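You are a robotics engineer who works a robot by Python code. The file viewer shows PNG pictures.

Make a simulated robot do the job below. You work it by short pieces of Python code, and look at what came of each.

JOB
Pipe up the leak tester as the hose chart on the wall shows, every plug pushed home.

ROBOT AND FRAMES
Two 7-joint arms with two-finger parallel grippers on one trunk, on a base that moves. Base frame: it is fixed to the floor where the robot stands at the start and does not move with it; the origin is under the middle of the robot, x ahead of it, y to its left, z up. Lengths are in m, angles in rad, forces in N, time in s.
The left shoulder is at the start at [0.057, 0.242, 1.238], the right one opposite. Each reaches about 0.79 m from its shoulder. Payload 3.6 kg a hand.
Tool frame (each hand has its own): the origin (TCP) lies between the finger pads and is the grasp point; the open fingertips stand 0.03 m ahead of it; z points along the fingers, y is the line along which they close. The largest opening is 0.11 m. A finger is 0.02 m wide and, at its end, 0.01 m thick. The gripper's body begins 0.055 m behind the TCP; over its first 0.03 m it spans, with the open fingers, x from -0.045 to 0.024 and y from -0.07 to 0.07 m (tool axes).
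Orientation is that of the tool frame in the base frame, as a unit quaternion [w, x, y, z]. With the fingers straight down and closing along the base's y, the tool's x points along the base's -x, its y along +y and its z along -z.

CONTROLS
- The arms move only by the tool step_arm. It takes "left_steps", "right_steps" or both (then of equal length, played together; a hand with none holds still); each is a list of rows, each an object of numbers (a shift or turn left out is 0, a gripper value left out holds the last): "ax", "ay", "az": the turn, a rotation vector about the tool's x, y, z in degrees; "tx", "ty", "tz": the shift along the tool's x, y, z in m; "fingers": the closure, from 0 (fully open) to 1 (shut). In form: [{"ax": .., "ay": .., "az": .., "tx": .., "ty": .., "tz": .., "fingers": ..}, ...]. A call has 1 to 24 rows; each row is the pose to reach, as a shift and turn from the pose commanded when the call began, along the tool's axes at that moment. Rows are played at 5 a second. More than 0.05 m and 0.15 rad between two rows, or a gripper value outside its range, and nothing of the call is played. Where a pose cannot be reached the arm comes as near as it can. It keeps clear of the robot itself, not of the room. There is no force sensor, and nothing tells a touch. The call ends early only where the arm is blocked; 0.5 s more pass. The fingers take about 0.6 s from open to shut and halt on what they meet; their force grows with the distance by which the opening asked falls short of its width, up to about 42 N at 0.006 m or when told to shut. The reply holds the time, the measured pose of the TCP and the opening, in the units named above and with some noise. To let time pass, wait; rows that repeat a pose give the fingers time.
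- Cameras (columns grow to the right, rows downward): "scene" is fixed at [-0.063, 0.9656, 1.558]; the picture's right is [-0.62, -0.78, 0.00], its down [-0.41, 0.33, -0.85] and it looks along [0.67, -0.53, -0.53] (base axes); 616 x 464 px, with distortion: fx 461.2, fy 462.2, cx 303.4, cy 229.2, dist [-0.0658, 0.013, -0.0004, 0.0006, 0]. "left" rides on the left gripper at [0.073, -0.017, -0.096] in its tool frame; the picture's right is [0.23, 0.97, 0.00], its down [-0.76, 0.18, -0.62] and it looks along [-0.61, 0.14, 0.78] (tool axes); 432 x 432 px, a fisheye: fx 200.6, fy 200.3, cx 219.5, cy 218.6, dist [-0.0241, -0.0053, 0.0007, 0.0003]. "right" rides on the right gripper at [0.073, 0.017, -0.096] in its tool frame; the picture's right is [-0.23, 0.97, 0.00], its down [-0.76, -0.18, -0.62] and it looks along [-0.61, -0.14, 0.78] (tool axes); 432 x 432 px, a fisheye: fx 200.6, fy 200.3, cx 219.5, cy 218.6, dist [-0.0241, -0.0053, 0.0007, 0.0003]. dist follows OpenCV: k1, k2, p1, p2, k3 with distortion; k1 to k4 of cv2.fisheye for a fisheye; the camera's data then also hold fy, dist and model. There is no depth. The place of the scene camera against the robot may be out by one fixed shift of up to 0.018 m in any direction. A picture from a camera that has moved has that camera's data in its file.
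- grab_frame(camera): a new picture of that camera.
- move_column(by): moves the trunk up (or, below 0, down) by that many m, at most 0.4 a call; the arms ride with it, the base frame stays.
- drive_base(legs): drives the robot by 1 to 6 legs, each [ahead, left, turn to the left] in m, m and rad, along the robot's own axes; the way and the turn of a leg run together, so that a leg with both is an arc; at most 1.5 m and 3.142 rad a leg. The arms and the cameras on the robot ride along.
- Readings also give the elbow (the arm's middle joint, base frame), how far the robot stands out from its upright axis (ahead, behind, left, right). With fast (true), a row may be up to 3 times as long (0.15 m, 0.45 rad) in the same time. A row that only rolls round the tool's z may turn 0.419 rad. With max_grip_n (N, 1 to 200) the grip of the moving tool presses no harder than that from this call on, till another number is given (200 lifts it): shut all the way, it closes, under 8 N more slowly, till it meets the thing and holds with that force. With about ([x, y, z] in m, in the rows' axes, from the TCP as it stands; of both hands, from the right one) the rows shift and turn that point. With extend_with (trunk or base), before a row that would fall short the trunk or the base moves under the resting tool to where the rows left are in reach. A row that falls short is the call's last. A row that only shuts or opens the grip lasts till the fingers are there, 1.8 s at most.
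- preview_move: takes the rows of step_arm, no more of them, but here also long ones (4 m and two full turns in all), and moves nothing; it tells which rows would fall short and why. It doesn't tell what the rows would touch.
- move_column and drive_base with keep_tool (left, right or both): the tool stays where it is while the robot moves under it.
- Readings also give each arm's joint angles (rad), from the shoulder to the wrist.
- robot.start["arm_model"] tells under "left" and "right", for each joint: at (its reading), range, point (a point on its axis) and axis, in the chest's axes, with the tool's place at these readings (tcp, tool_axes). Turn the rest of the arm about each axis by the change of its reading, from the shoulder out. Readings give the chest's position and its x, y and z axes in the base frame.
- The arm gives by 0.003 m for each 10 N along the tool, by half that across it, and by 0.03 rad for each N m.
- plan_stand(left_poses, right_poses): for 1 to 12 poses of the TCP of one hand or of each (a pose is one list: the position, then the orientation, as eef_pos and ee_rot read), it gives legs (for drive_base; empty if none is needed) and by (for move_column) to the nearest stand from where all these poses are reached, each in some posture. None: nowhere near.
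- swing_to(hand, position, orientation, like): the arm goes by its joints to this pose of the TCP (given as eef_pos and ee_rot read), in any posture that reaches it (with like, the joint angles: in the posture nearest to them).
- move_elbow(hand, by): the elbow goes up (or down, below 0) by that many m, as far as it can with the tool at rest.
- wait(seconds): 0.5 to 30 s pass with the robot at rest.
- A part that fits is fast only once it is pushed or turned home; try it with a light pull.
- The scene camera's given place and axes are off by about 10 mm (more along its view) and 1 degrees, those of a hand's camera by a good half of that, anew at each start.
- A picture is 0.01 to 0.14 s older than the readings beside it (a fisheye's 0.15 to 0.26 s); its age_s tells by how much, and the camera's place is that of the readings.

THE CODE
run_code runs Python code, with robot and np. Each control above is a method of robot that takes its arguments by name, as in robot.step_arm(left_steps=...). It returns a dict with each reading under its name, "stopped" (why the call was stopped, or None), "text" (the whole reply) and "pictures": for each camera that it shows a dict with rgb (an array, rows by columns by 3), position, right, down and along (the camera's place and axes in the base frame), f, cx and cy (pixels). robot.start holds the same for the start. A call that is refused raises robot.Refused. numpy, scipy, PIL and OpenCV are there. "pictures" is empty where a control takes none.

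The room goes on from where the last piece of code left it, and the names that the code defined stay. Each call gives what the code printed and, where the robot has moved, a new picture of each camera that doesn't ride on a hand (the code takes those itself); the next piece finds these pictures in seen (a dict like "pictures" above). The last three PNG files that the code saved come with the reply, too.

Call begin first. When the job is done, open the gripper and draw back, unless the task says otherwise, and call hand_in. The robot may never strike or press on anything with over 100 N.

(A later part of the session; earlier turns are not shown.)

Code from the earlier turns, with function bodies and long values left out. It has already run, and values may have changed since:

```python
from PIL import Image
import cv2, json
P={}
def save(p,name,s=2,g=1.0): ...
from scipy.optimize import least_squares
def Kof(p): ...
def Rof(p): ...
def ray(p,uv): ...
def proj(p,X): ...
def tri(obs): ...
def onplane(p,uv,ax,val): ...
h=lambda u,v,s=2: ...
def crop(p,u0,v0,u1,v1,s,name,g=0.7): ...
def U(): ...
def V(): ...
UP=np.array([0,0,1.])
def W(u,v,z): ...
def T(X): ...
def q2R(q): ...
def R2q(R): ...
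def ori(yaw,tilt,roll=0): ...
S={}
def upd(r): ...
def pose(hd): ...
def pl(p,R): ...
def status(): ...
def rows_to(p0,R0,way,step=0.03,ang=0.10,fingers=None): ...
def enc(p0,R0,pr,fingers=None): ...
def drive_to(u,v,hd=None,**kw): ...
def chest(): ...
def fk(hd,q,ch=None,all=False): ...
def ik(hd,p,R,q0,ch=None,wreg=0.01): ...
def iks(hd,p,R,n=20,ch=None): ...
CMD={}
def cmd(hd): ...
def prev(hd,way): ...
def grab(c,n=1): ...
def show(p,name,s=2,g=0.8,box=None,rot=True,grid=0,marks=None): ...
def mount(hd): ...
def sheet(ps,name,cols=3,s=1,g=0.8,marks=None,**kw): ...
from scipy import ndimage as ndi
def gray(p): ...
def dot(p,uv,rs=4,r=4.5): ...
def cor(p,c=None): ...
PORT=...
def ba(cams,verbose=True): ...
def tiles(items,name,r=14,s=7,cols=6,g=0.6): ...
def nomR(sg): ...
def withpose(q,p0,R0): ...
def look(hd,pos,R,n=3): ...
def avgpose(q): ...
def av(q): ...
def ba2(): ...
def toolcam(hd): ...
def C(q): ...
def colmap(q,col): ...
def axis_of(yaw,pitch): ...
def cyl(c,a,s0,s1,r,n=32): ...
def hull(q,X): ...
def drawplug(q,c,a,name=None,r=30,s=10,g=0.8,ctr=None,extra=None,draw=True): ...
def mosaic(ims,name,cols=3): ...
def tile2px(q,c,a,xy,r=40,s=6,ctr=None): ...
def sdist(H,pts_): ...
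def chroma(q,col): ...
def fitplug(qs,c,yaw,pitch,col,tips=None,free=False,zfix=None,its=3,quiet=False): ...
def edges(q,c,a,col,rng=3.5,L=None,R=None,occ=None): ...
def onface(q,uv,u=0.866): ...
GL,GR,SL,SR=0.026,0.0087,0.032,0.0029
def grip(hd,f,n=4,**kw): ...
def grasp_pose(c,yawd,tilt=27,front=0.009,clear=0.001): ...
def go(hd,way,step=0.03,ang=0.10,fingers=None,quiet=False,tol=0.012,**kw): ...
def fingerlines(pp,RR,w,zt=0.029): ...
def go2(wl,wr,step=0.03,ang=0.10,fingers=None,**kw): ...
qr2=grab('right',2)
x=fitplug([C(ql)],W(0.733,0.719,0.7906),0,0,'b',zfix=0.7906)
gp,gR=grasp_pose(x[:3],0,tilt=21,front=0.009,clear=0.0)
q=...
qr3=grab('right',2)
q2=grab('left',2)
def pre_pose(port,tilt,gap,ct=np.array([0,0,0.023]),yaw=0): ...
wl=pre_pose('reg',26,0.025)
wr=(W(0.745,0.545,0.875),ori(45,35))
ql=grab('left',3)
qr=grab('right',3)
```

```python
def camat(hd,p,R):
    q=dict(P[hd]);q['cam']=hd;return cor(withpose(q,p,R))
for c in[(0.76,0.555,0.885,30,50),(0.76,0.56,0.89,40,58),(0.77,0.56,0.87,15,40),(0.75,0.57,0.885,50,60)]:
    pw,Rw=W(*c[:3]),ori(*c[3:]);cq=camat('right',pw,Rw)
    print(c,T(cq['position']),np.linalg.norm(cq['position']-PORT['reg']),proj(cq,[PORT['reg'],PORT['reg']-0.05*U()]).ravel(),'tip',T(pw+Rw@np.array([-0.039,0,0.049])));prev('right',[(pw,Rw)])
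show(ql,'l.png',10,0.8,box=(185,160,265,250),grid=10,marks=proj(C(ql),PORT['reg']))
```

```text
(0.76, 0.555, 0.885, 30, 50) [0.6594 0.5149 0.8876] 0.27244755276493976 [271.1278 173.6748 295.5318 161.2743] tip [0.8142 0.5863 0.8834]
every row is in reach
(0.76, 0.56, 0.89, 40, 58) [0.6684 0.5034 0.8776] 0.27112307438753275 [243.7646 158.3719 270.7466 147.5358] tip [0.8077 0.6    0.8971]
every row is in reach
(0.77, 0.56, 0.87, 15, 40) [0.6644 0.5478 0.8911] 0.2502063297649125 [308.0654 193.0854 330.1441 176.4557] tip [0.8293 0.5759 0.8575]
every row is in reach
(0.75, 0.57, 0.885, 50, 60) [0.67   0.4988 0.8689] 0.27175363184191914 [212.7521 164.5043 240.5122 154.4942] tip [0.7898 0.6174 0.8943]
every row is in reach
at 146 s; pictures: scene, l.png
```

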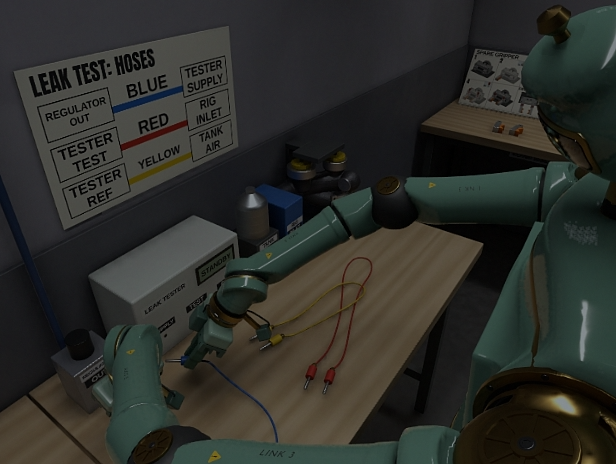

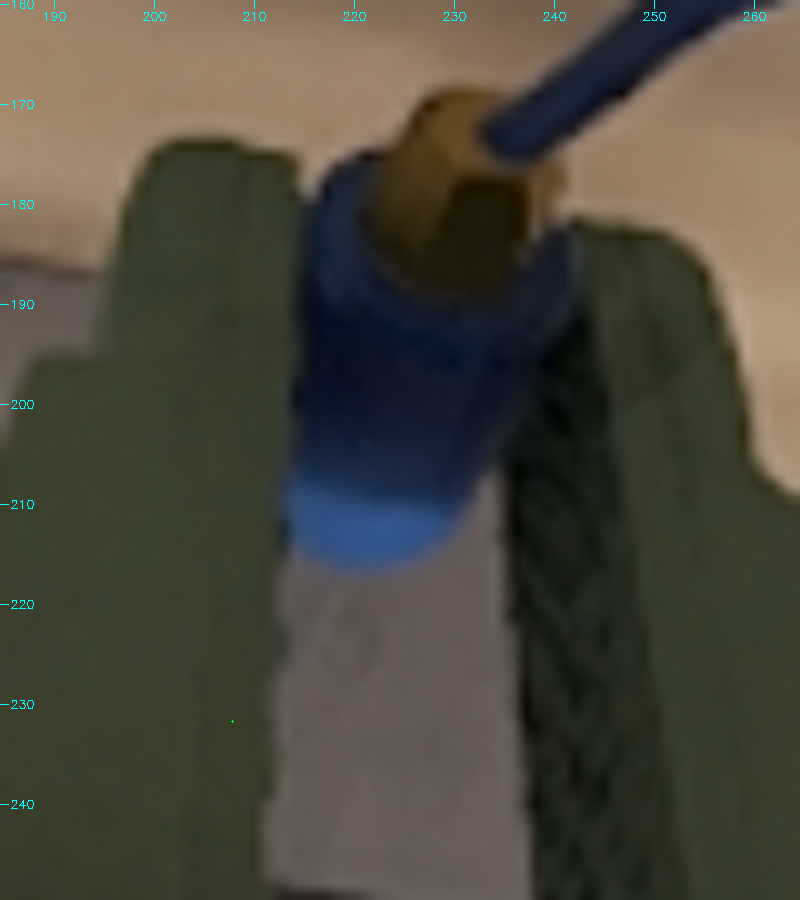

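```python
wr=(W(0.765,0.545,0.885),ori(28,48))
go2((wl[0]-0.014*V(),wl[1]),wr,step=0.015);upd(robot.wait(seconds=0.6))
ql=grab('left',3);qr=grab('right',3);status()
def inhand(ct,ang,yaw=0.0):
    return np.array(ct,float),np.array([-np.cos(ang)*np.cos(yaw),np.sin(yaw),np.sin(ang)*np.cos(yaw)])
ct,at=inhand([0,0,0.023],np.radians(26))
pp,RR=avgpose(ql)
tcl=dict(toolcam('left'),rgb=q2['rgb'])
mosaic([drawplug(C(qr),pp+RR@ct,RR@at,r=36,s=10,g=0.6,ctr=proj(C(qr),pp+RR@(ct+0.03*at))),drawplug(C(ql),pp+RR@ct,RR@at,r=36,s=10,g=0.6),drawplug(tcl,ct,at,r=36,s=10,g=0.6),drawplug(tcl,ct,at,r=36,s=10,g=0.6,draw=False)],'a.png',2)
print(proj(C(ql),PORT['reg']),dot(ql,proj(C(ql),PORT['reg']),3,4.5),proj(C(qr),PORT['reg']),dot(qr,proj(C(qr),PORT['reg']),3,3.5))
```

```text
go2 ok 0.0164 0.0164 147.4
left T [0.7861 0.6699 0.8506] z [ 0.4332 -0.0034 -0.9013] x [-0.9013  0.0041 -0.4333] w 0.0164 q [1.258, 0.335, -1.487, 0.909, 1.279, -1.08, 1.004] elb [0.4585 0.7965 1.1151]
right T [0.7655 0.5459 0.8842] z [ 0.6586  0.3487 -0.6668] x [-0.5873 -0.3157 -0.7452] w 0.0164 q [1.466, -0.044, -2.08, 0.963, -2.599, 0.571, -1.958] elb [0.4915 0.2772 1.1549]
base [0.1278 0.4713] 0.31 chest [0.1657 0.4731 1.2354] [-0.349, 0.414] [0.685, 0.308, 0.385, 0.303] t 148.0
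[222.7859 234.7776] (array([222.2615, 234.4389]), np.float64(0.790342577487765)) [283.6479 175.0901] (array([283.2463, 175.4466]), np.float64(0.6762162162162161))
at 148 s; pictures: scene, a.png
```

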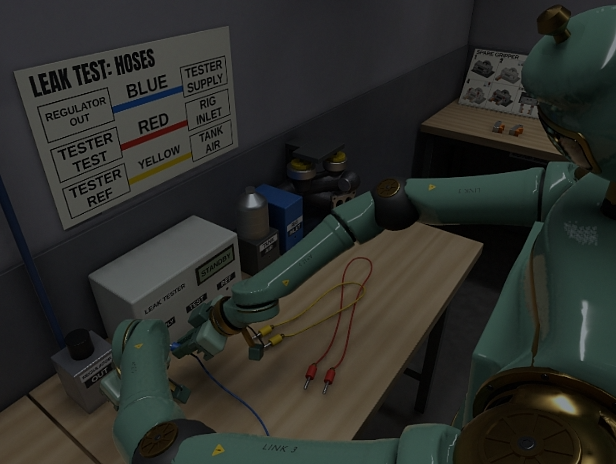

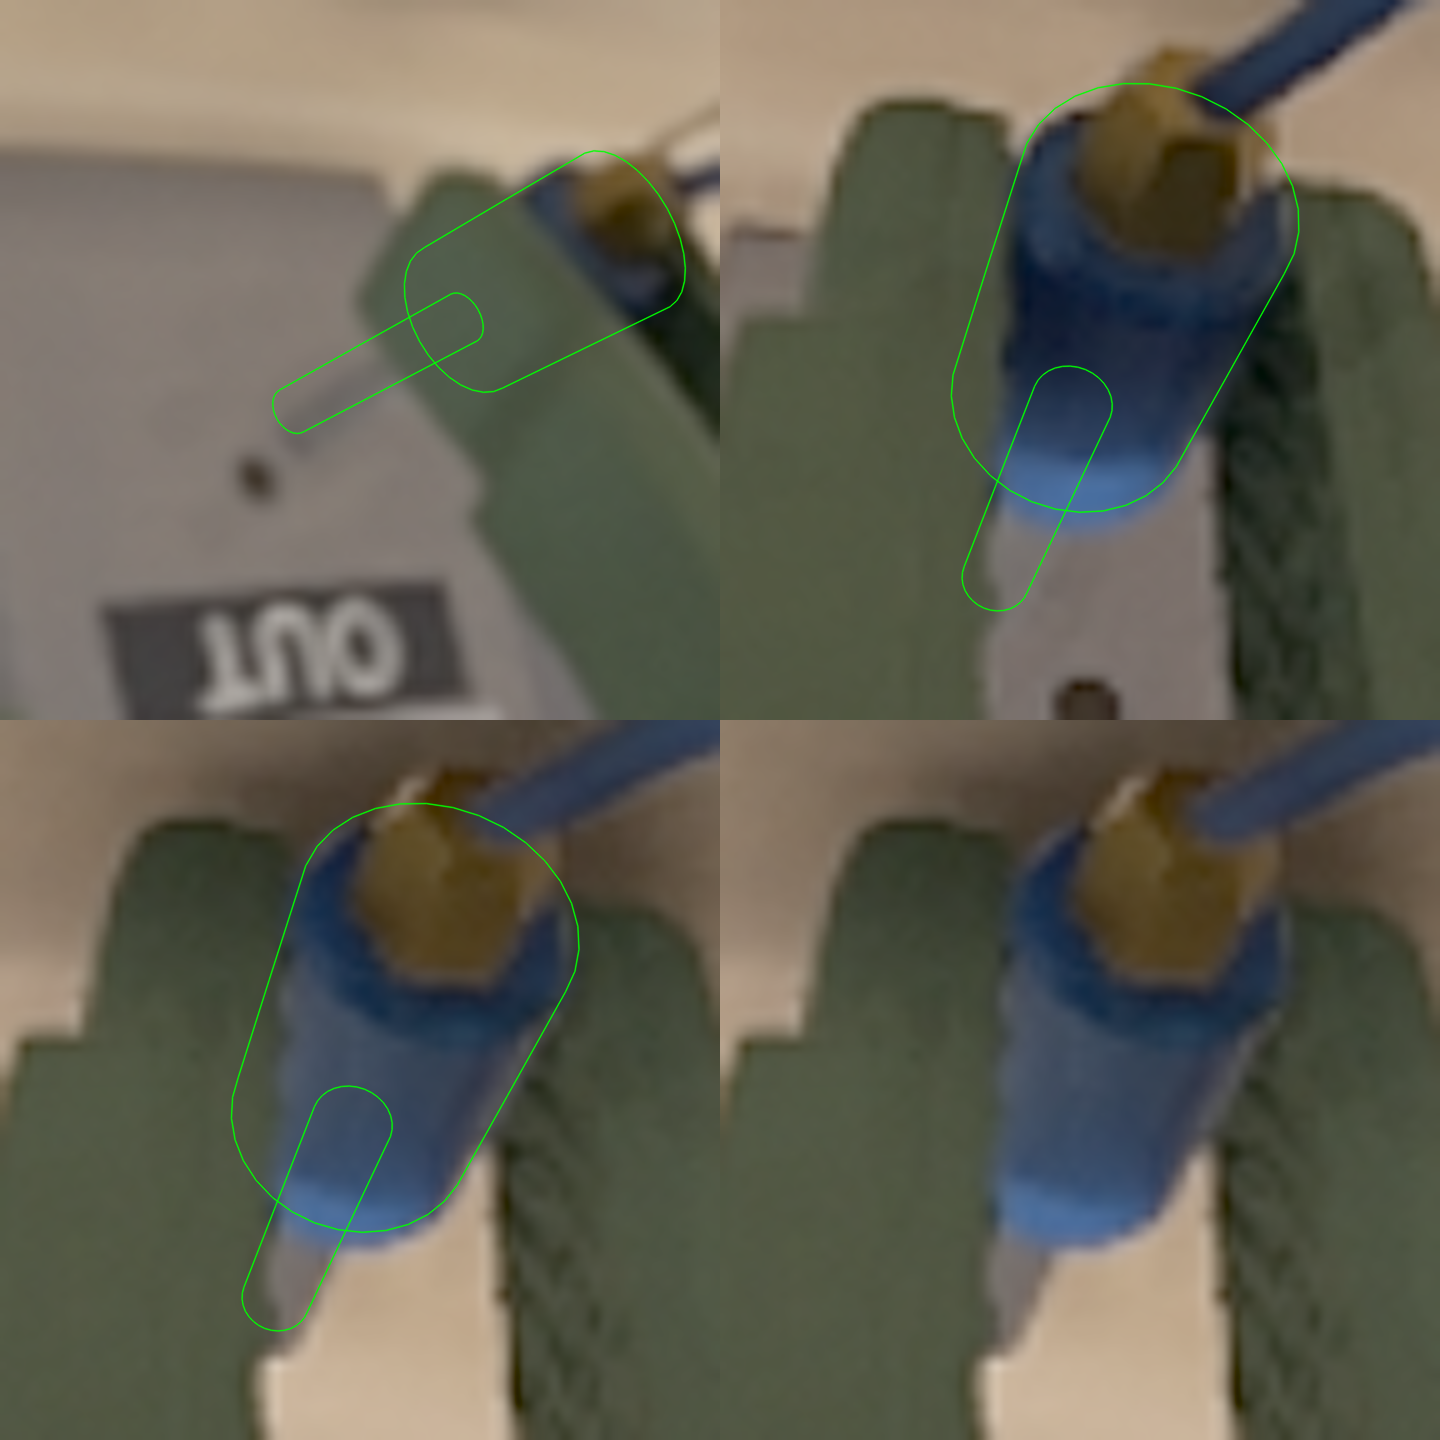

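```python
pre_ql,pre_qr=ql,qr
go2((W(0.73,0.68,0.86),ori(0,26)),(W(0.735,0.53,0.905),ori(30,50)),step=0.015)
go2((W(0.70,0.68,0.865),ori(-35,26)),(W(0.733,0.556,0.912),ori(35,50)),step=0.015);upd(robot.wait(seconds=0.6))
ql=grab('left',4);qr=grab('right',4)
ct,at=inhand([-0.001,0,0.022],np.radians(25))
pp,RR=avgpose(ql)
mosaic([drawplug(C(qr),pp+RR@ct,RR@at,r=36,s=10,g=0.8,ctr=proj(C(qr),pp+RR@(ct+0.015*at)),draw=d) for d in(1,0)]+[drawplug(C(ql),pp+RR@ct,RR@at,r=36,s=10,g=0.8,draw=d) for d in(1,0)],'a.png',2)
```

```text
go2 ok 0.0164 0.0164 149.3
go2 ok 0.0164 0.0164 151.2
at 152 s; pictures: scene, a.png
```

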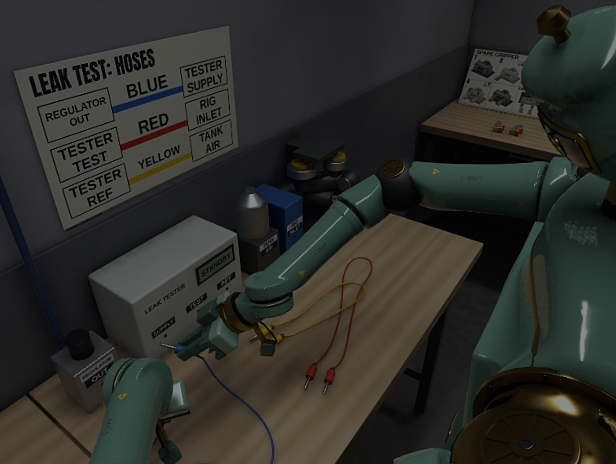

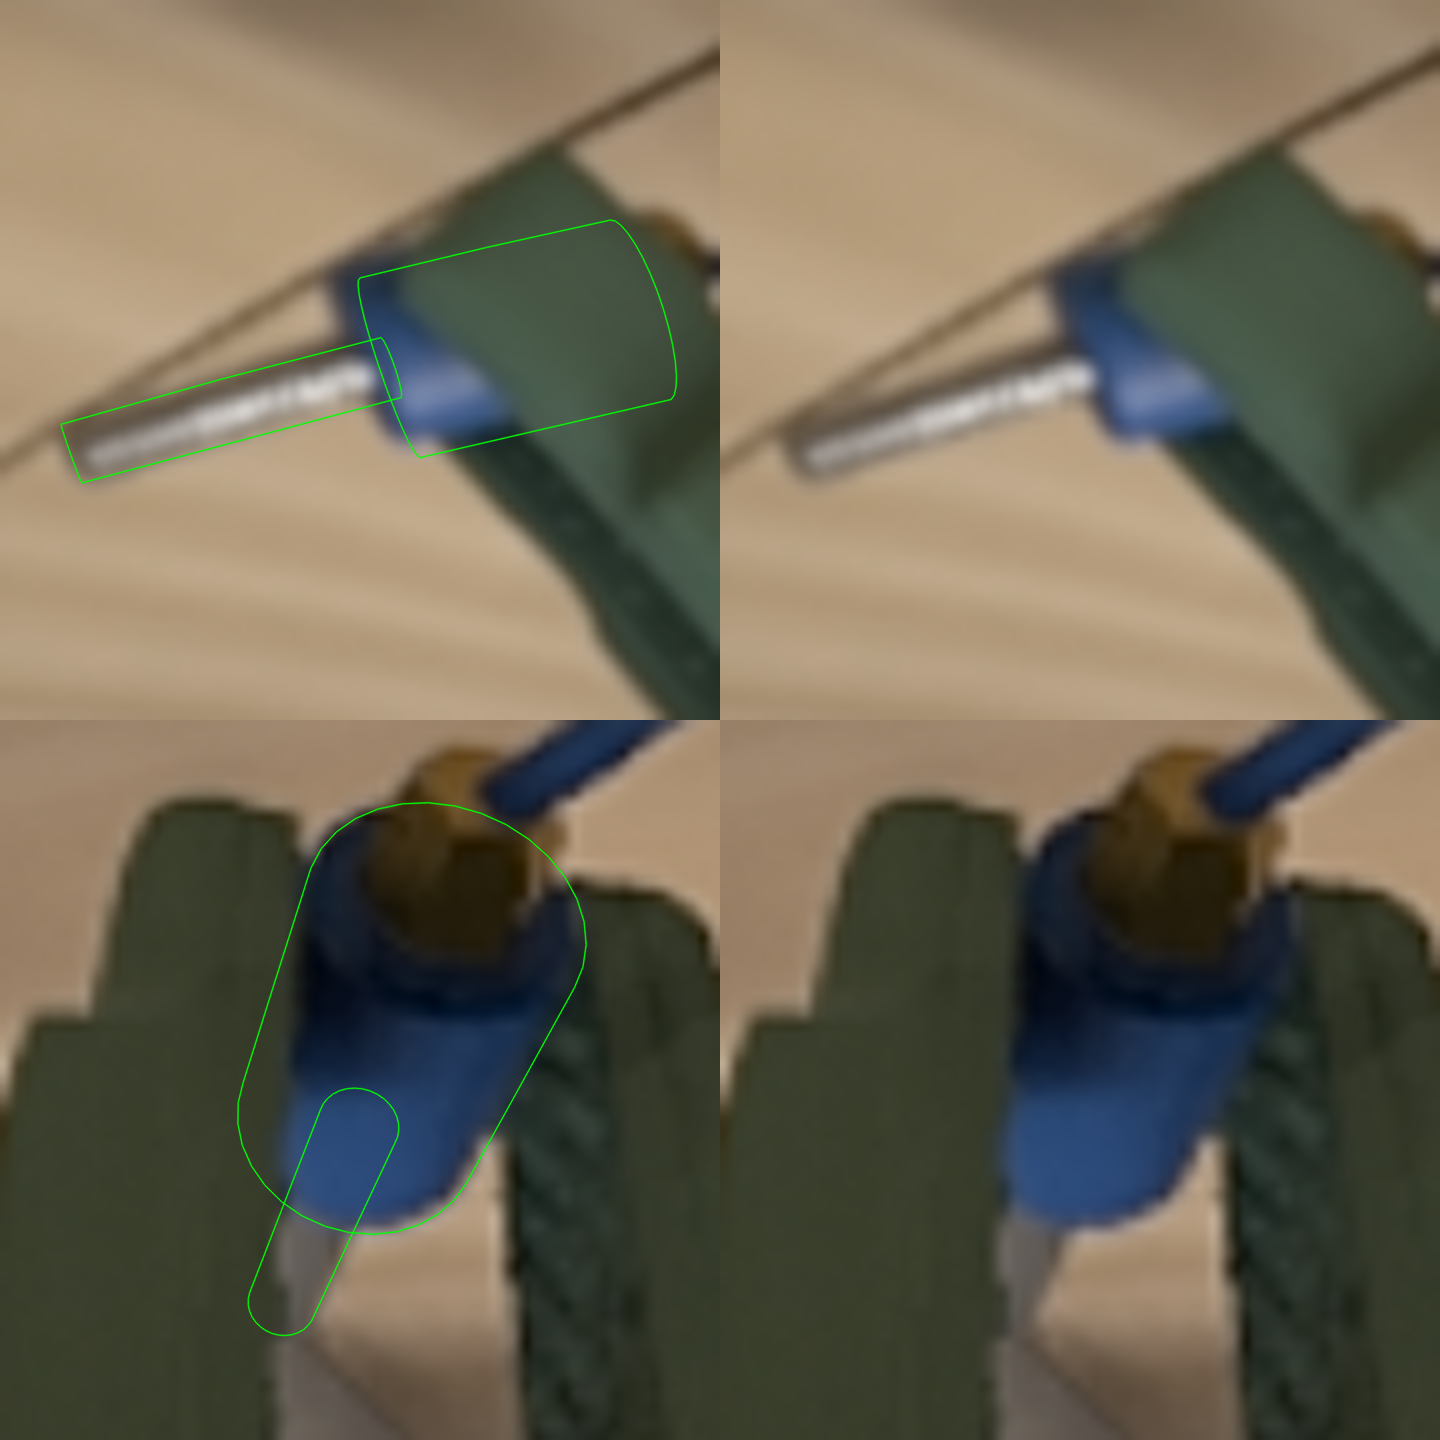

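```python
GL,GR,SL,SR=0.026,0.0085,0.030,0.003
def parts(c,a,sl=None):
    sl=SL if sl is None else sl
    body=np.vstack([cyl(c,a,-GL/2+0.0008,GL/2-0.0008,GR),cyl(c,a,-GL/2,GL/2,GR-0.0008)])
    stem=np.vstack([cyl(c,a,GL/2,GL/2+sl-0.001,SR),cyl(c,a,GL/2,GL/2+sl,SR-0.0008)])
    fer=cyl(c,a,-GL/2-0.009,-GL/2,0.0058)
    return body,stem,fer
def tanedges(q,c,a,rng=2.5):
    im=q['rgb'].astype(float);m=im[...,0]-im[...,2];lum=im.mean(2);gn=im[...,0]-im[...,1]
    Hs=[hull(q,X) for X in parts(c,a)];out=[[],[]]
    for j in(0,1):
        H=Hs[j];Hc=np.vstack([H,H[:1]]);d=np.r_[0,np.cumsum(np.linalg.norm(np.diff(Hc,axis=0),axis=1))]
        at_=lambda s:np.array([np.interp(s%d[-1],d,Hc[:,0]),np.interp(s%d[-1],d,Hc[:,1])])
        for s in np.arange(0,d[-1],0.8):
            p0=at_(s)
            if any(sdist(Hs[k],p0[None])[0]<1.5 for k in range(3) if k!=j):continue
            t=at_(s+1)-at_(s-1);n=np.array([t[1],-t[0]])/np.linalg.norm(t)
            ts=np.arange(-rng-2.5,rng+2.51,0.1);xy=p0+ts[:,None]*n
            sm=lambda z:ndi.map_coordinates(z,[xy[:,1],xy[:,0]],order=1)
            v=sm(m);gq=np.gradient(ndi.gaussian_filter1d(v,5));gq[:25]=0;gq[-25:]=0;i=np.argmax(gq)
            if not 25<i<len(ts)-26:continue
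            vo,vi=v[i+22],v[i-20];lo=sm(lum)[i+22];g_in=sm(gn)[i-20]
            if vo<0.24*lo or lo<85 or vo-vi<14 or sm(gn)[i+22]<10:continue
            if j==0 and vi>-8:continue
            if j==1 and (g_in<-1 or vi<-8):continue
            w=np.clip(gq-0.5*gq[i],0,None)*(abs(np.arange(len(ts))-i)<15);out[j].append((w[:,None]*xy).sum(0)/w.sum())
    return [np.array(o).reshape(-1,2) for o in out]
def relcam(qobs,hd,qown):
    "observer picture expressed in holder's tool frame"
    pp,RR=avgpose(qown);z=C(qobs);z['position']=RR.T@(z['position']-pp)
    z['right'],z['down'],z['along']=(RR.T@Rof(z)).T;return z
def owncam(q): return dict(toolcam(q['cam']),rgb=q['rgb'])
def fit_inhand(views,x0,wts=None,its=3,name='a.png',freeSL=False):
    x=np.r_[x0[:5],SL];wts=[1]*len(views) if wts is None else wts
    for it in range(its):
        c,a=inhand(x[:3],x[3],x[4]);E=[tanedges(q,c,a,3 if it==0 else 1.5) for q in views]
        def f(x):
            c,a=inhand(x[:3],x[3],x[4]);b,s_,_=parts(c,a,x[5]);r=[]
            for q,e,w in zip(views,E,wts):
                if len(e[0]):r.append(w*sdist(hull(q,b),e[0])/0.7)
                if len(e[1]):r.append(w*sdist(hull(q,s_),e[1])/0.5)
            r.append([x[1]/0.0005,x[4]/0.012,(x[5]-SL)/(0.003 if freeSL else 0.00005),(x[0]-x0[0])/0.005,(x[2]-x0[2])/0.005,(x[3]-x0[3])/0.1])
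            return np.concatenate(r)
        def J(x):
            hs=np.array([2e-5]*3+[5e-4,5e-4,2e-5]);return np.stack([(f(x+hs*e)-f(x-hs*e))/(2*hs[i]) for i,e in enumerate(np.eye(6))],1)
        s=least_squares(f,x,jac=J,loss='soft_l1',f_scale=1,x_scale=[.001]*3+[.03,.03,.001]);x=s.x
    c,a=inhand(x[:3],x[3],x[4]);tip=c+a*(GL/2+x[5])
    print('c',c,'ang',np.degrees(x[3]).round(2),'yaw',np.degrees(x[4]).round(2),'SL',x[5].round(4),'tip',tip,'n',[(len(e[0]),len(e[1])) for e in E],'res',np.median(abs(s.fun)).round(2))
    ims=[]
    for q,e in zip(views,E):
        r=32;s_=9;ctr=proj(q,c+0.016*a);im=drawplug(q,c,a,r=r,s=s_,ctr=ctr)
        u0,v0=int(np.clip(ctr[0]-r,0,432-2*r)),int(np.clip(ctr[1]-r,0,432-2*r))
        for pt in np.vstack(e):cv2.circle(im,tuple(np.round((pt-[u0,v0]+.5)*s_-.5).astype(int).tolist()),1,(255,0,0),-1)
        ims.append(im)
    mosaic(ims,name,min(3,len(ims)))
    return x
xL=fit_inhand([owncam(q2),owncam(ql),relcam(qr,'left',ql)],[-0.002,0,0.0228,np.radians(24.5),0],freeSL=True)
```

```text
c [-0.0023 -0.      0.0243] ang 22.39 yaw -0.05 SL 0.03 tip [-0.0421 -0.0001  0.0407] n [(19, 16), (25, 11), (23, 78)] res 0.44
at 152 s; pictures: a.png
```

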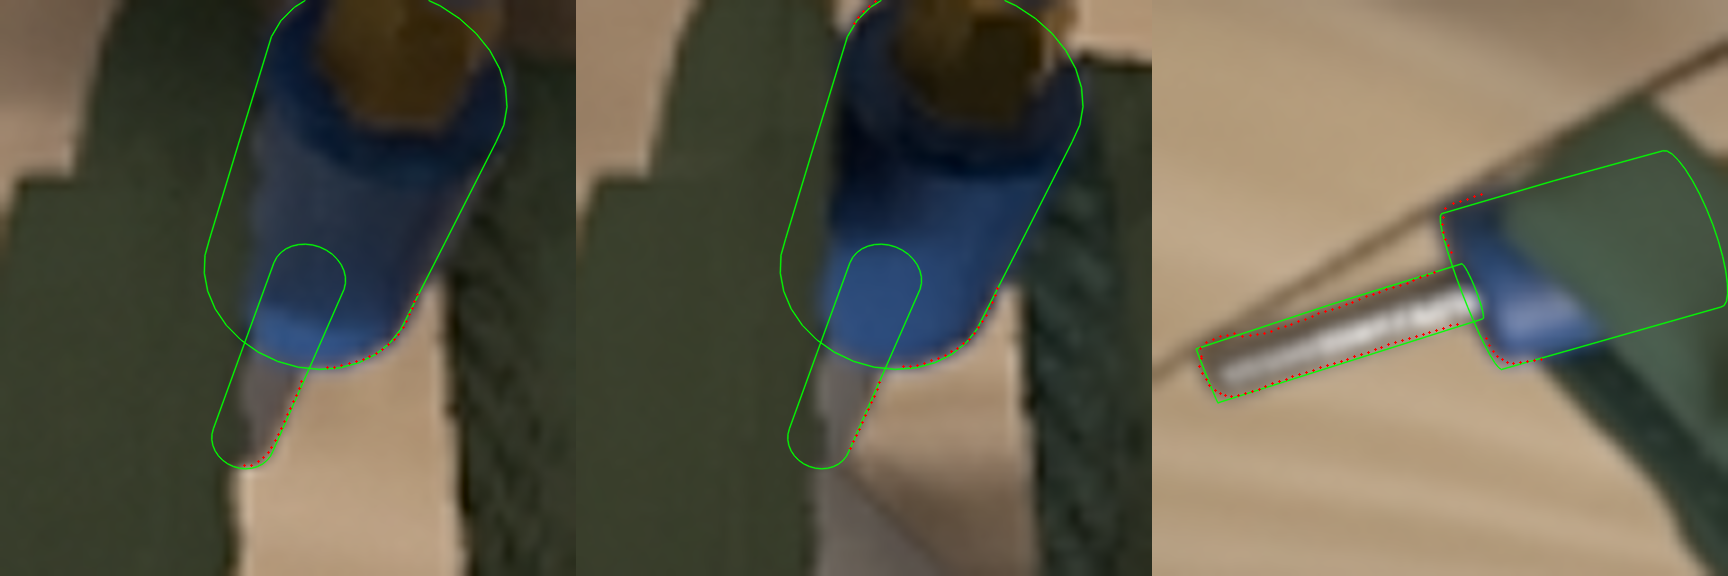

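```python
HOLD={'left':xL}
def plugw(hd,pp,RR):
    x=HOLD[hd];c,a=inhand(x[:3],x[3],x[4]);return pp+RR@(c+a*(GL/2+SL)),RR@a
def tip_pose(hd,tipw,dyaw=0,dp=0):
    x=HOLD[hd];c,a=inhand(x[:3],x[3],x[4]);R=ori(dyaw-np.degrees(x[4]),np.degrees(x[3])+dp)
    return tipw-R@(c+a*(GL/2+SL)),R
gv,gz=np.meshgrid(np.arange(-0.05,0.05,0.0004),np.arange(0.075,-0.05,-0.0004))
def occl(q):
    im=ndi.gaussian_filter(q['rgb'].astype(float),(0.7,0.7,0));r,g,b=im[...,0],im[...,1],im[...,2]
    m=(g-(r+b)/2>0.085*(g+20))&(g>r)
    m=ndi.binary_opening(m,iterations=1);m=ndi.binary_closing(m,iterations=2)
    if q['cam'] in HOLD:
        x=HOLD[q['cam']];c,a=inhand(x[:3],x[3],x[4]);mm=np.zeros(m.shape,np.uint8)
        for X in parts(c,a):cv2.fillPoly(mm,[np.round(hull(toolcam(q['cam']),X)).astype(np.int32)],1)
        m|=mm>0
    return ndi.binary_dilation(m,iterations=4)
def ortho(q,port,d=(0,0)):
    X=PORT[port]+(gv[...,None]+d[0])*V()+(gz[...,None]+d[1])*UP;uv=proj(C(q),X)
    if '_m' not in q:q['_m']=occl(q).astype(float)
    return ndi.map_coordinates(gray(q),[uv[...,1],uv[...,0]],order=1),ndi.map_coordinates(q['_m'],[uv[...,1],uv[...,0]],order=1,cval=1)<0.01
HALF={'reg':0.034,'tank':0.034,'rig':0.03,'sup':0.045,'test':0.045,'ref':0.045}
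def track(ref,q,port):
    A,ma=ortho(ref,port);B,mb=ortho(q,port);roi=(abs(gv)<HALF[port])&(gz>0.008)&(gz<0.055)
    m=ndi.binary_erosion(ma&mb&roi,iterations=4);ii,jj=np.nonzero(m)
    A=ndi.gaussian_filter(A,1.5);B=ndi.gaussian_filter(B,1.5)
    def f(x):
        b=ndi.map_coordinates(B,[ii-x[1],jj+x[0]],order=1);a_=A[ii,jj]
        M=np.stack([b,np.ones_like(b),b*gv[ii,jj]*20,b*gz[ii,jj]*20],1)
        return M@np.linalg.lstsq(M,a_,rcond=None)[0]-a_
    s=least_squares(f,[0.01,0.01],jac=lambda x:np.stack([(f(x+0.3*e)-f(x-0.3*e))/0.6 for e in np.eye(2)],1),loss='soft_l1',f_scale=4)
    return s.x*0.0004,len(ii),np.sqrt(np.mean(s.fun**2))/A[ii,jj].std(),np.hstack([A*ma,B*mb])
def hole_in(q,port):
    cq=C(q);c,s=dot(q,proj(cq,PORT[port]),3,5.0);return onface(cq,c,PORT[port]@U()),s
def shot(hd,n=3):
    upd(robot.wait(seconds=0.5));return grab(hd,n)
def offs(hd,q,port,ref):
    hw=hole_in(ref,port)[0];d,n,e,im=track(ref,q,port);hw=hw+d[0]*V()+d[1]*UP
    tip,a=plugw(hd,*avgpose(q));o=T(tip-hw)
    print('  tip-hole mm',np.round(1000*o,2),'axis deg',np.round(np.degrees(T(a)[1:]),2),'| hole-map',np.round(1000*T(hw-PORT[port]),2),'n',n,'e',round(e,2))
    return o,im
wr=(W(0.765,0.545,0.885),ori(28,48))
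go2(tip_pose('left',PORT['reg']-0.05*U()-0.012*V()),wr,step=0.015)
go('left',tip_pose('left',PORT['reg']-0.012*U()-0.011*V()),step=0.01);ref=shot('left')
print(T(hole_in(ref,'reg')[0]-PORT['reg']));offs('left',ref,'reg',ref)
tw=PORT['reg']-0.005*U()
go('left',tip_pose('left',tw),step=0.005);q=shot('left');o,im=offs('left',q,'reg',ref)
Image.fromarray(np.clip(im*1.5,0,255).astype(np.uint8)).resize((1000,626)).save('b.png')
qr=grab('right',4)
def sideview(qo,hd,qown,port,draw=True,r=24,s=14):
    x=HOLD[hd];c,a=inhand(x[:3],x[3],x[4]);pp,RR=avgpose(qown)
    return drawplug(C(qo),pp+RR@c,RR@a,r=r,s=s,g=0.8,ctr=proj(C(qo),PORT[port]-0.012*U()),draw=draw)
mosaic([sideview(qr,'left',q,'reg'),sideview(qr,'left',q,'reg',False)],'a.png',2)
```

```text
go2 ok 0.0164 0.0164 153.7
left at [0.8    0.6732 0.8522] err mm [0.4 1.2 0.4] deg [-0.06  0.    0.16] w 0.0164 q [1.29, 0.241, -1.482, 0.695, 1.417, -1.093, 0.843]
[ 0.     -0.0002  0.0001]
  tip-hole mm [-12.06  -9.72   0.09] axis deg [ 0.04 -0.01] | hole-map [ 0.   -0.2   0.05] n 3060 e 0.0
left at [0.8069 0.6833 0.8515] err mm [ 0.3  0.3 -0.3] deg [-0.14  0.04  0.01] w 0.0164 q [1.29, 0.215, -1.457, 0.602, 1.442, -1.073, 0.754]
  tip-hole mm [-4.89  1.19 -0.59] axis deg [0.05 0.01] | hole-map [ 0.   -0.18  0.04] n 1213 e 0.24
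at 157 s; pictures: scene, b.png, a.png
```

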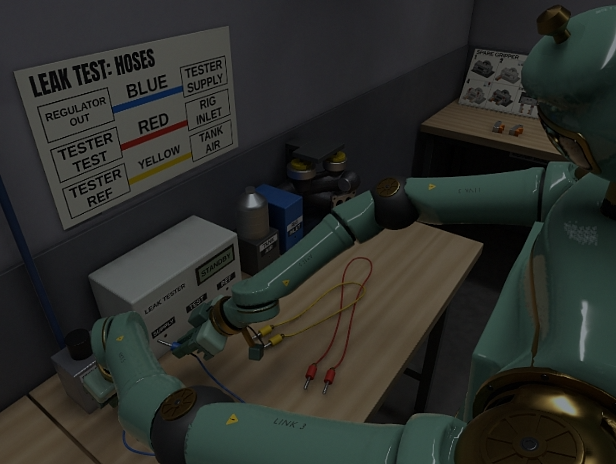

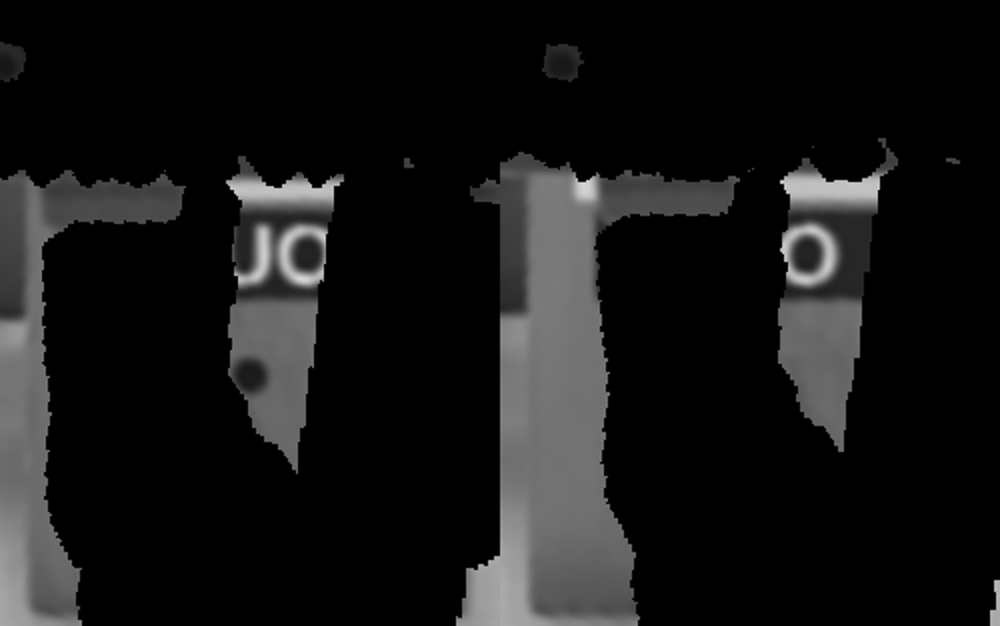

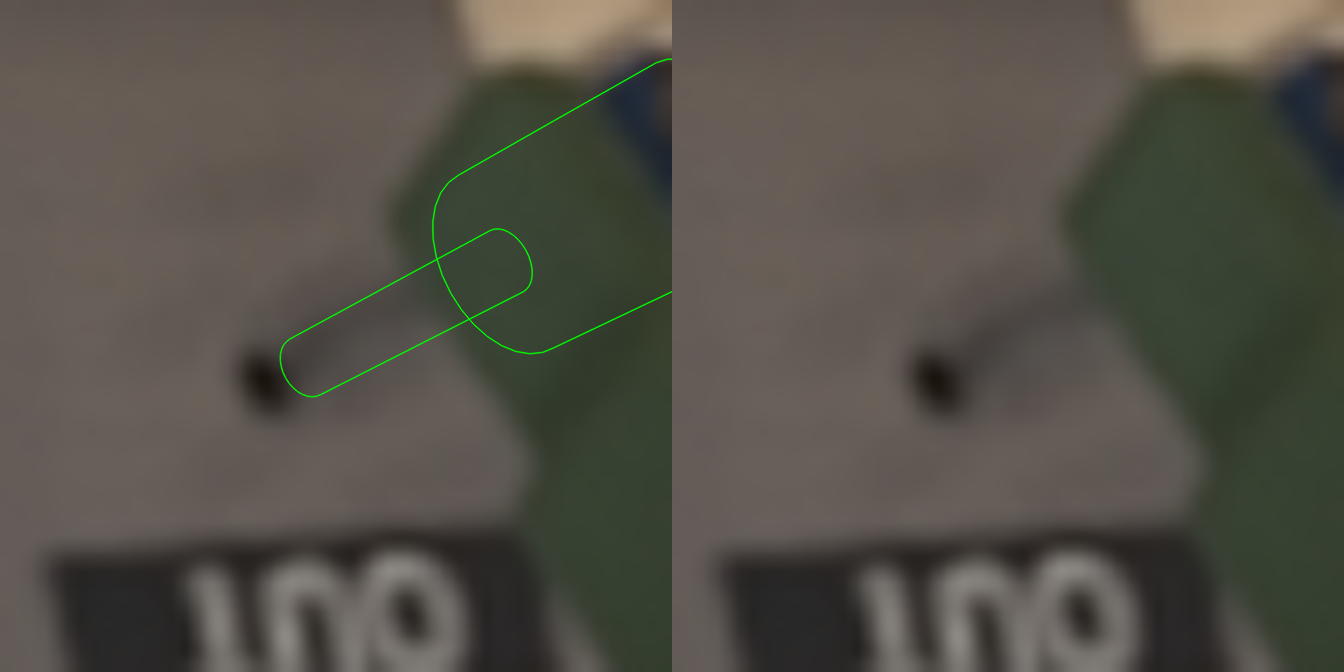

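```python
def track(ref,q,port):
    A,ma=ortho(ref,port);B,mb=ortho(q,port);roi=(abs(gv)<HALF[port])&(gz>0.008)&(gz<0.0305)
    m=ndi.binary_erosion(ma&mb,iterations=3)&roi;ii,jj=np.nonzero(m)
    if len(ii)<150:return np.zeros(2),len(ii),9,np.hstack([A*ma,B*mb])
    A=ndi.gaussian_filter(A,1.5);B=ndi.gaussian_filter(B,1.5)
    def f(x):
        b=ndi.map_coordinates(B,[ii-x[1],jj+x[0]],order=1);a_=A[ii,jj]
        M=np.stack([b,np.ones_like(b),b*gz[ii,jj]*20],1)
        return M@np.linalg.lstsq(M,a_,rcond=None)[0]-a_
    s=least_squares(f,[0.01,0.01],jac=lambda x:np.stack([(f(x+0.3*e)-f(x-0.3*e))/0.6 for e in np.eye(2)],1),loss='soft_l1',f_scale=4)
    return s.x*0.0004,len(ii),np.sqrt(np.mean(s.fun**2))/A[ii,jj].std(),np.hstack([A*ma,B*mb])
def shift(hd,du=0,dv=0,dz=0,step=0.002,**kw):
    p,R=cmd(hd);return go(hd,(p+W(du,dv,dz),R),step=step,quiet=True,**kw)
def cmdtip(hd,port): return np.round(1000*T(plugw(hd,*cmd(hd))[0]-PORT[port]),2)
o,im=offs('left',q,'reg',ref)
for i in range(4):
    shift('left',-0.002-o[0],-o[1]*0.9,-o[2]*0.9);q=shot('left');print('cmd',cmdtip('left','reg'));o,im=offs('left',q,'reg',ref)
    if np.abs(o[1:]).max()<0.0003:break
qs_=[q]
for i in range(3):
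    shift('left',0.003);q=shot('left');print('cmd',cmdtip('left','reg'));o,im=offs('left',q,'reg',ref);qs_.append(q)
    if cmdtip('left','reg')[0]-o[0]*1000>2.5:break
qr=grab('right',4)
mosaic([sideview(qr,'left',q,'reg'),sideview(qr,'left',q,'reg',False)],'a.png',2)
c,a=inhand(xL[:3],xL[3],xL[4])
mosaic([drawplug(owncam(z),c,a,r=40,s=5,g=0.6) for z in qs_],'b.png',4)
```

```text
tip-hole mm [-4.89  1.27 -0.61] axis deg [0.05 0.01] | hole-map [ 0.   -0.26  0.06] n 743 e 0.16
cmd [-2.11 -1.14  0.55]
  tip-hole mm [-1.   -0.12  0.38] axis deg [ 0.1  -0.02] | hole-map [ 0.   -0.54  0.24] n 1107 e 0.16
cmd [-3.1  -1.03  0.21]
  tip-hole mm [-2.68  0.28 -0.12] axis deg [ 0.16 -0.03] | hole-map [0.   0.2  0.12] n 897 e 0.17
cmd [-0.1  -1.03  0.21]
  tip-hole mm [ 0.8  -0.5  -0.35] axis deg [-0.01  0.1 ] | hole-map [ 0.   -0.52  0.24] n 1168 e 0.19
cmd [ 2.9  -1.03  0.21]
  tip-hole mm [ 4.3   0.14 -0.44] axis deg [0.05 0.  ] | hole-map [ 0.   -0.13  0.61] n 1102 e 0.17
cmd [ 5.9  -1.03  0.21]
  tip-hole mm [5.25 0.12 0.23] axis deg [ 0.12 -0.02] | hole-map [0.   0.31 0.77] n 1069 e 0.18
at 163 s; pictures: scene, a.png, b.png
```

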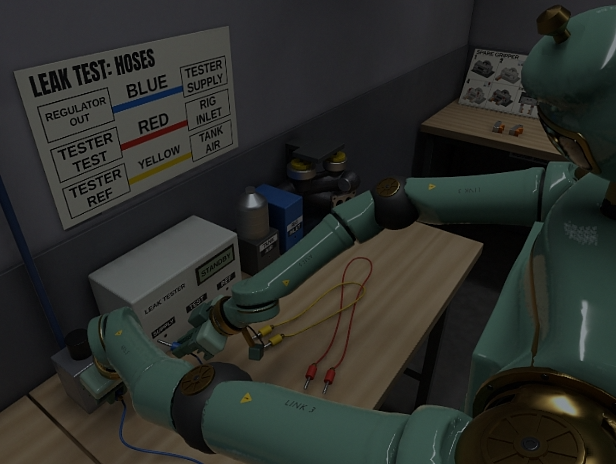

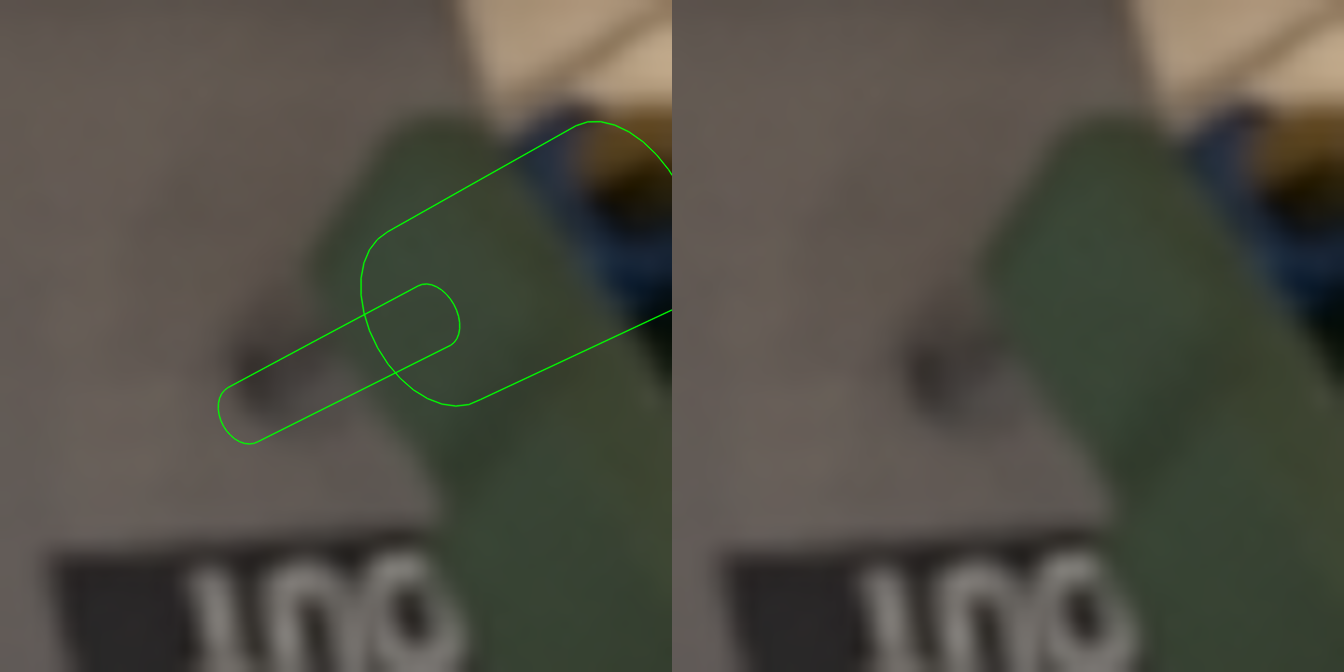

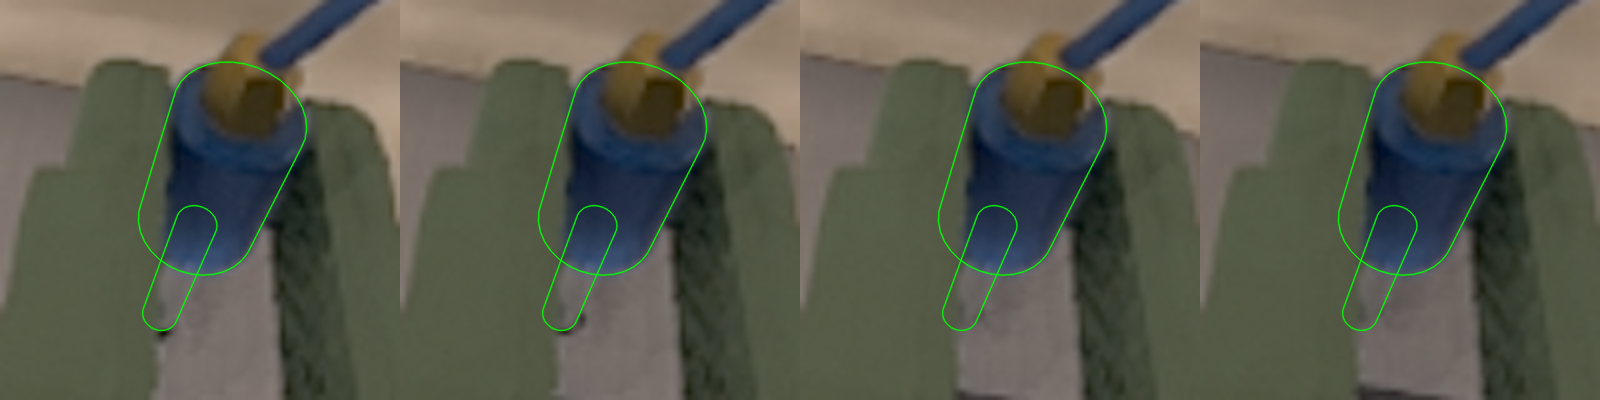

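```python
def feed(hd,port,ref,n,du=0.003,maxlag=3.0,stop=31.0):
    out=[]
    for i in range(n):
        if cmdtip(hd,port)[0]+du*1000>stop+0.5:break
        shift(hd,du);q=shot(hd,2);ct_=cmdtip(hd,port);print('cmd',ct_,'w',S[hd+'_width'],end='');o,im=offs(hd,q,port,ref);out.append(q)
        if ct_[0]-o[0]*1000>maxlag:break
    return out
def ownsheet(hd,qs,name='b.png'):
    x=HOLD[hd];c,a=inhand(x[:3],x[3],x[4]);mosaic([drawplug(owncam(z),c,a,r=40,s=5,g=0.6) for z in qs],name,4)
qs_=feed('left','reg',ref,8);q=qs_[-1]
qr=grab('right',4)
mosaic([sideview(qr,'left',q,'reg'),sideview(qr,'left',q,'reg',False)],'a.png',2);ownsheet('left',qs_)
```

```text
cmd [ 8.9  -1.03  0.21] w 0.0164  tip-hole mm [ 8.88  0.12 -0.39] axis deg [-0.11  0.18] | hole-map [ 0.   -0.44  0.85] n 1223 e 0.2
cmd [11.9  -1.03  0.21] w 0.0164  tip-hole mm [ 8.96  0.12 -0.4 ] axis deg [-0.18  0.22] | hole-map [ 0.   -0.39  0.9 ] n 1221 e 0.2
cmd [14.9  -1.03  0.21] w 0.0164  tip-hole mm [ 8.58  0.08 -0.42] axis deg [-0.2   0.21] | hole-map [ 0.   -0.37  0.81] n 1230 e 0.18
at 166 s; pictures: scene, a.png, b.png
```

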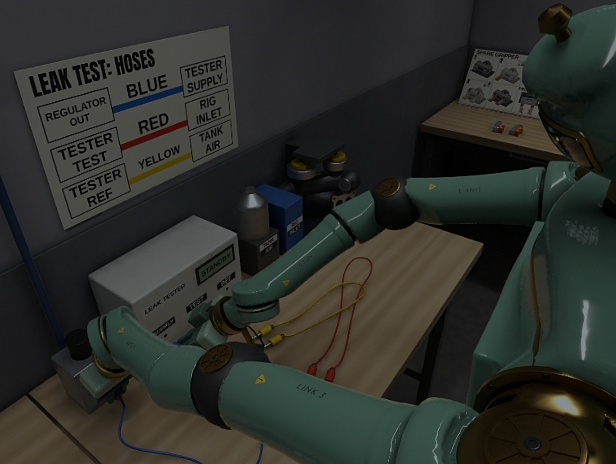

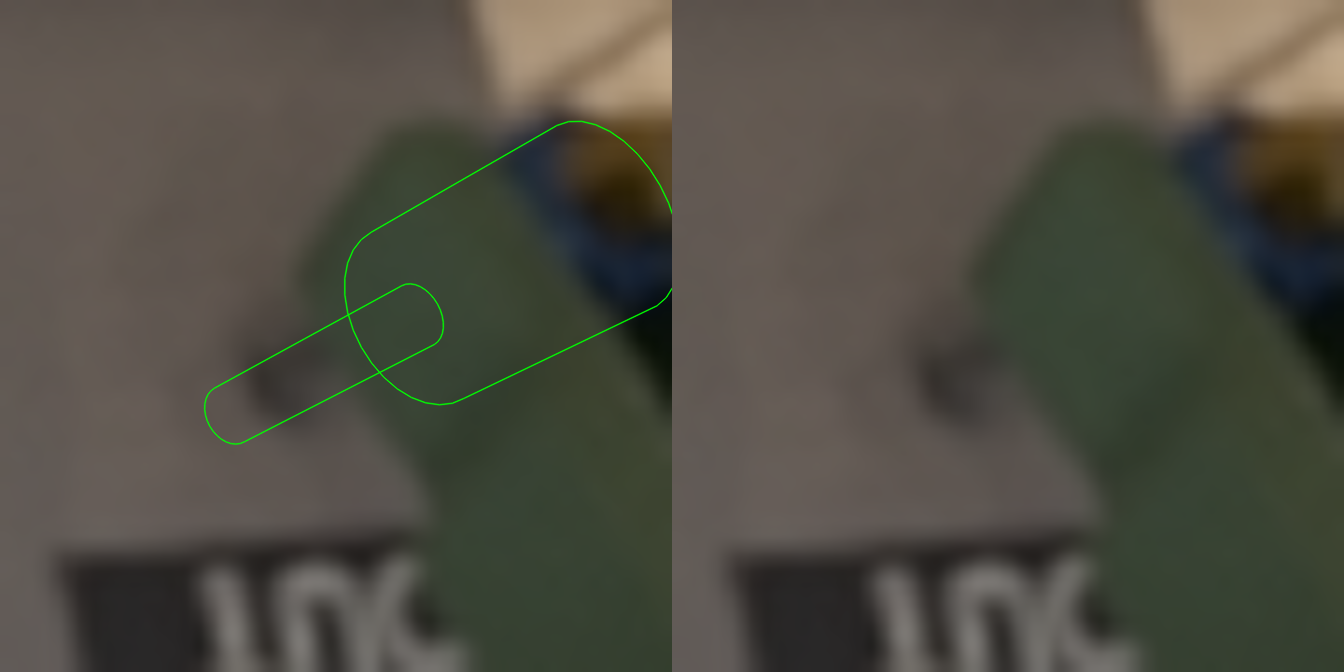

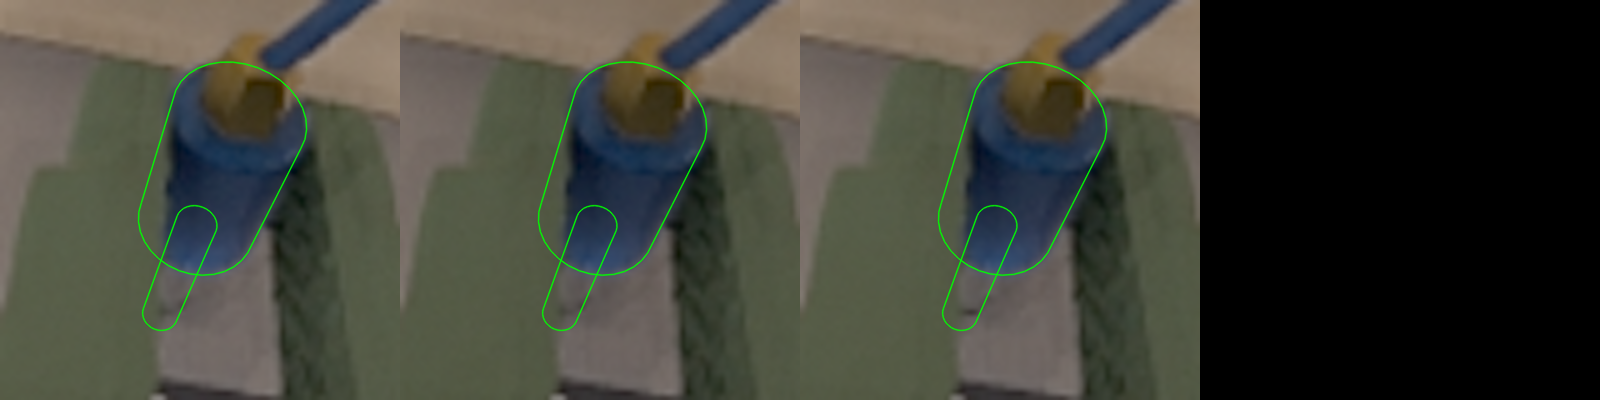

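```python
status()
for z in qs_:print(z['S']['left_joint angles'],z['S']['chest position'])
p,R=cmd('left');prev('left',[(p,R)]);prev('left',[(p+0.02*U(),R)])
```

```text
left T [0.8203 0.6836 0.8516] z [ 0.3827  0.0009 -0.9239] x [-0.9239  0.0028 -0.3827] w 0.0164 q [1.311, 0.019, -1.389, 0.195, 1.51, -1.0, 0.471] elb [0.4739 0.6956 1.1284]
right T [0.7654 0.5467 0.8849] z [ 0.6586  0.3487 -0.6668] x [-0.5873 -0.3157 -0.7452] w 0.0164 q [1.47, -0.045, -2.091, 0.963, -2.604, 0.571, -1.943] elb [0.49   0.2753 1.1564]
base [0.1278 0.4713] 0.31 chest [0.1665 0.4728 1.2361] [-0.349, 0.414] [0.717, 0.308, 0.299, 0.303] t 166.1
[1.307, 0.051, -1.393, 0.257, 1.499, -1.014, 0.513] [0.023, 0.5007, 1.2352]
[1.311, 0.033, -1.382, 0.22, 1.504, -1.009, 0.485] [0.023, 0.5006, 1.2352]
[1.311, 0.019, -1.389, 0.195, 1.51, -1.0, 0.471] [0.0238, 0.5007, 1.2361]
every row is in reach
left hand would fall short: row 1 (row 1: the arm is stretched; short by 0.02 m and 0.0 rad; the last pose is in reach with the trunk moved by -0.15 m; with extend_with the robot looks for a place from which the rows are in reach)
at 166 s; pictures: scene
```

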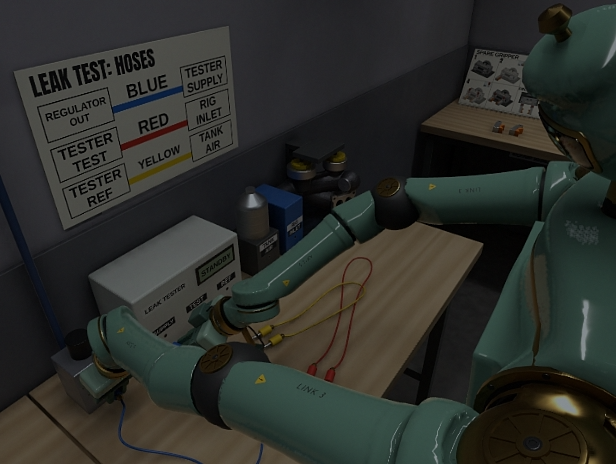

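```python
shift('left',-0.02,step=0.003);shift('left',-0.05,step=0.01)
go('right',(W(0.70,0.52,0.90),ori(28,45)),step=0.015)
r=upd(robot.move_column(by=-0.10,keep_tool='both'));print(r['stopped']);status()
r=upd(robot.drive_base(legs=[[0.03,0.07,0.0]],keep_tool='both'));print(r['stopped']);CMD.clear();status()
prev('left',[tip_pose('left',PORT['reg']+0.06*U())])
q=shot('left');ownsheet('left',[q])
```

```text
right at [0.701  0.5208 0.8994] err mm [ 1.   0.8 -0.6] deg [-0.2  -0.11 -0.24] w 0.0164 q [1.581, 0.122, -2.107, 1.426, -2.793, 0.827, -1.813]
None
left T [0.7502 0.6832 0.8515] z [ 0.3773  0.0014 -0.9261] x [-0.9261  0.0049 -0.3773] w 0.0164 q [1.56, 0.632, -1.595, 1.513, 1.485, -1.396, 1.36] elb [0.4729 0.8809 1.0762]
right T [0.7002 0.521  0.8999] z [ 0.6266  0.3274 -0.7073] x [-0.6238 -0.3334 -0.7069] w 0.0164 q [1.904, 0.199, -2.049, 1.726, -2.676, 1.007, -1.871] elb [0.5311 0.2012 1.163 ]
base [0.1278 0.4713] 0.31 chest [0.1989 0.4738 1.1354] [-0.249, 0.514] [0.647, 0.308, 0.469, 0.342] t 172.9
None
left T [0.7498 0.6829 0.8505] z [ 0.379   0.0019 -0.9254] x [-0.9254  0.0009 -0.379 ] w 0.0164 q [1.567, 0.515, -1.623, 1.602, 1.463, -1.497, 1.602] elb [0.5214 0.9204 1.0741]
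right T [0.7007 0.5196 0.8994] z [ 0.6233  0.328  -0.7099] x [-0.6256 -0.3356 -0.7043] w 0.0164 q [1.943, 0.421, -2.105, 1.984, -2.806, 1.035, -1.82] elb [0.5478 0.2034 1.1693]
base [0.153  0.5431] 0.312 chest [0.2283 0.5445 1.1366] [-0.25, 0.513] [0.617, 0.322, 0.435, 0.416] t 175.3
every row is in reach
at 176 s; pictures: scene, b.png
```

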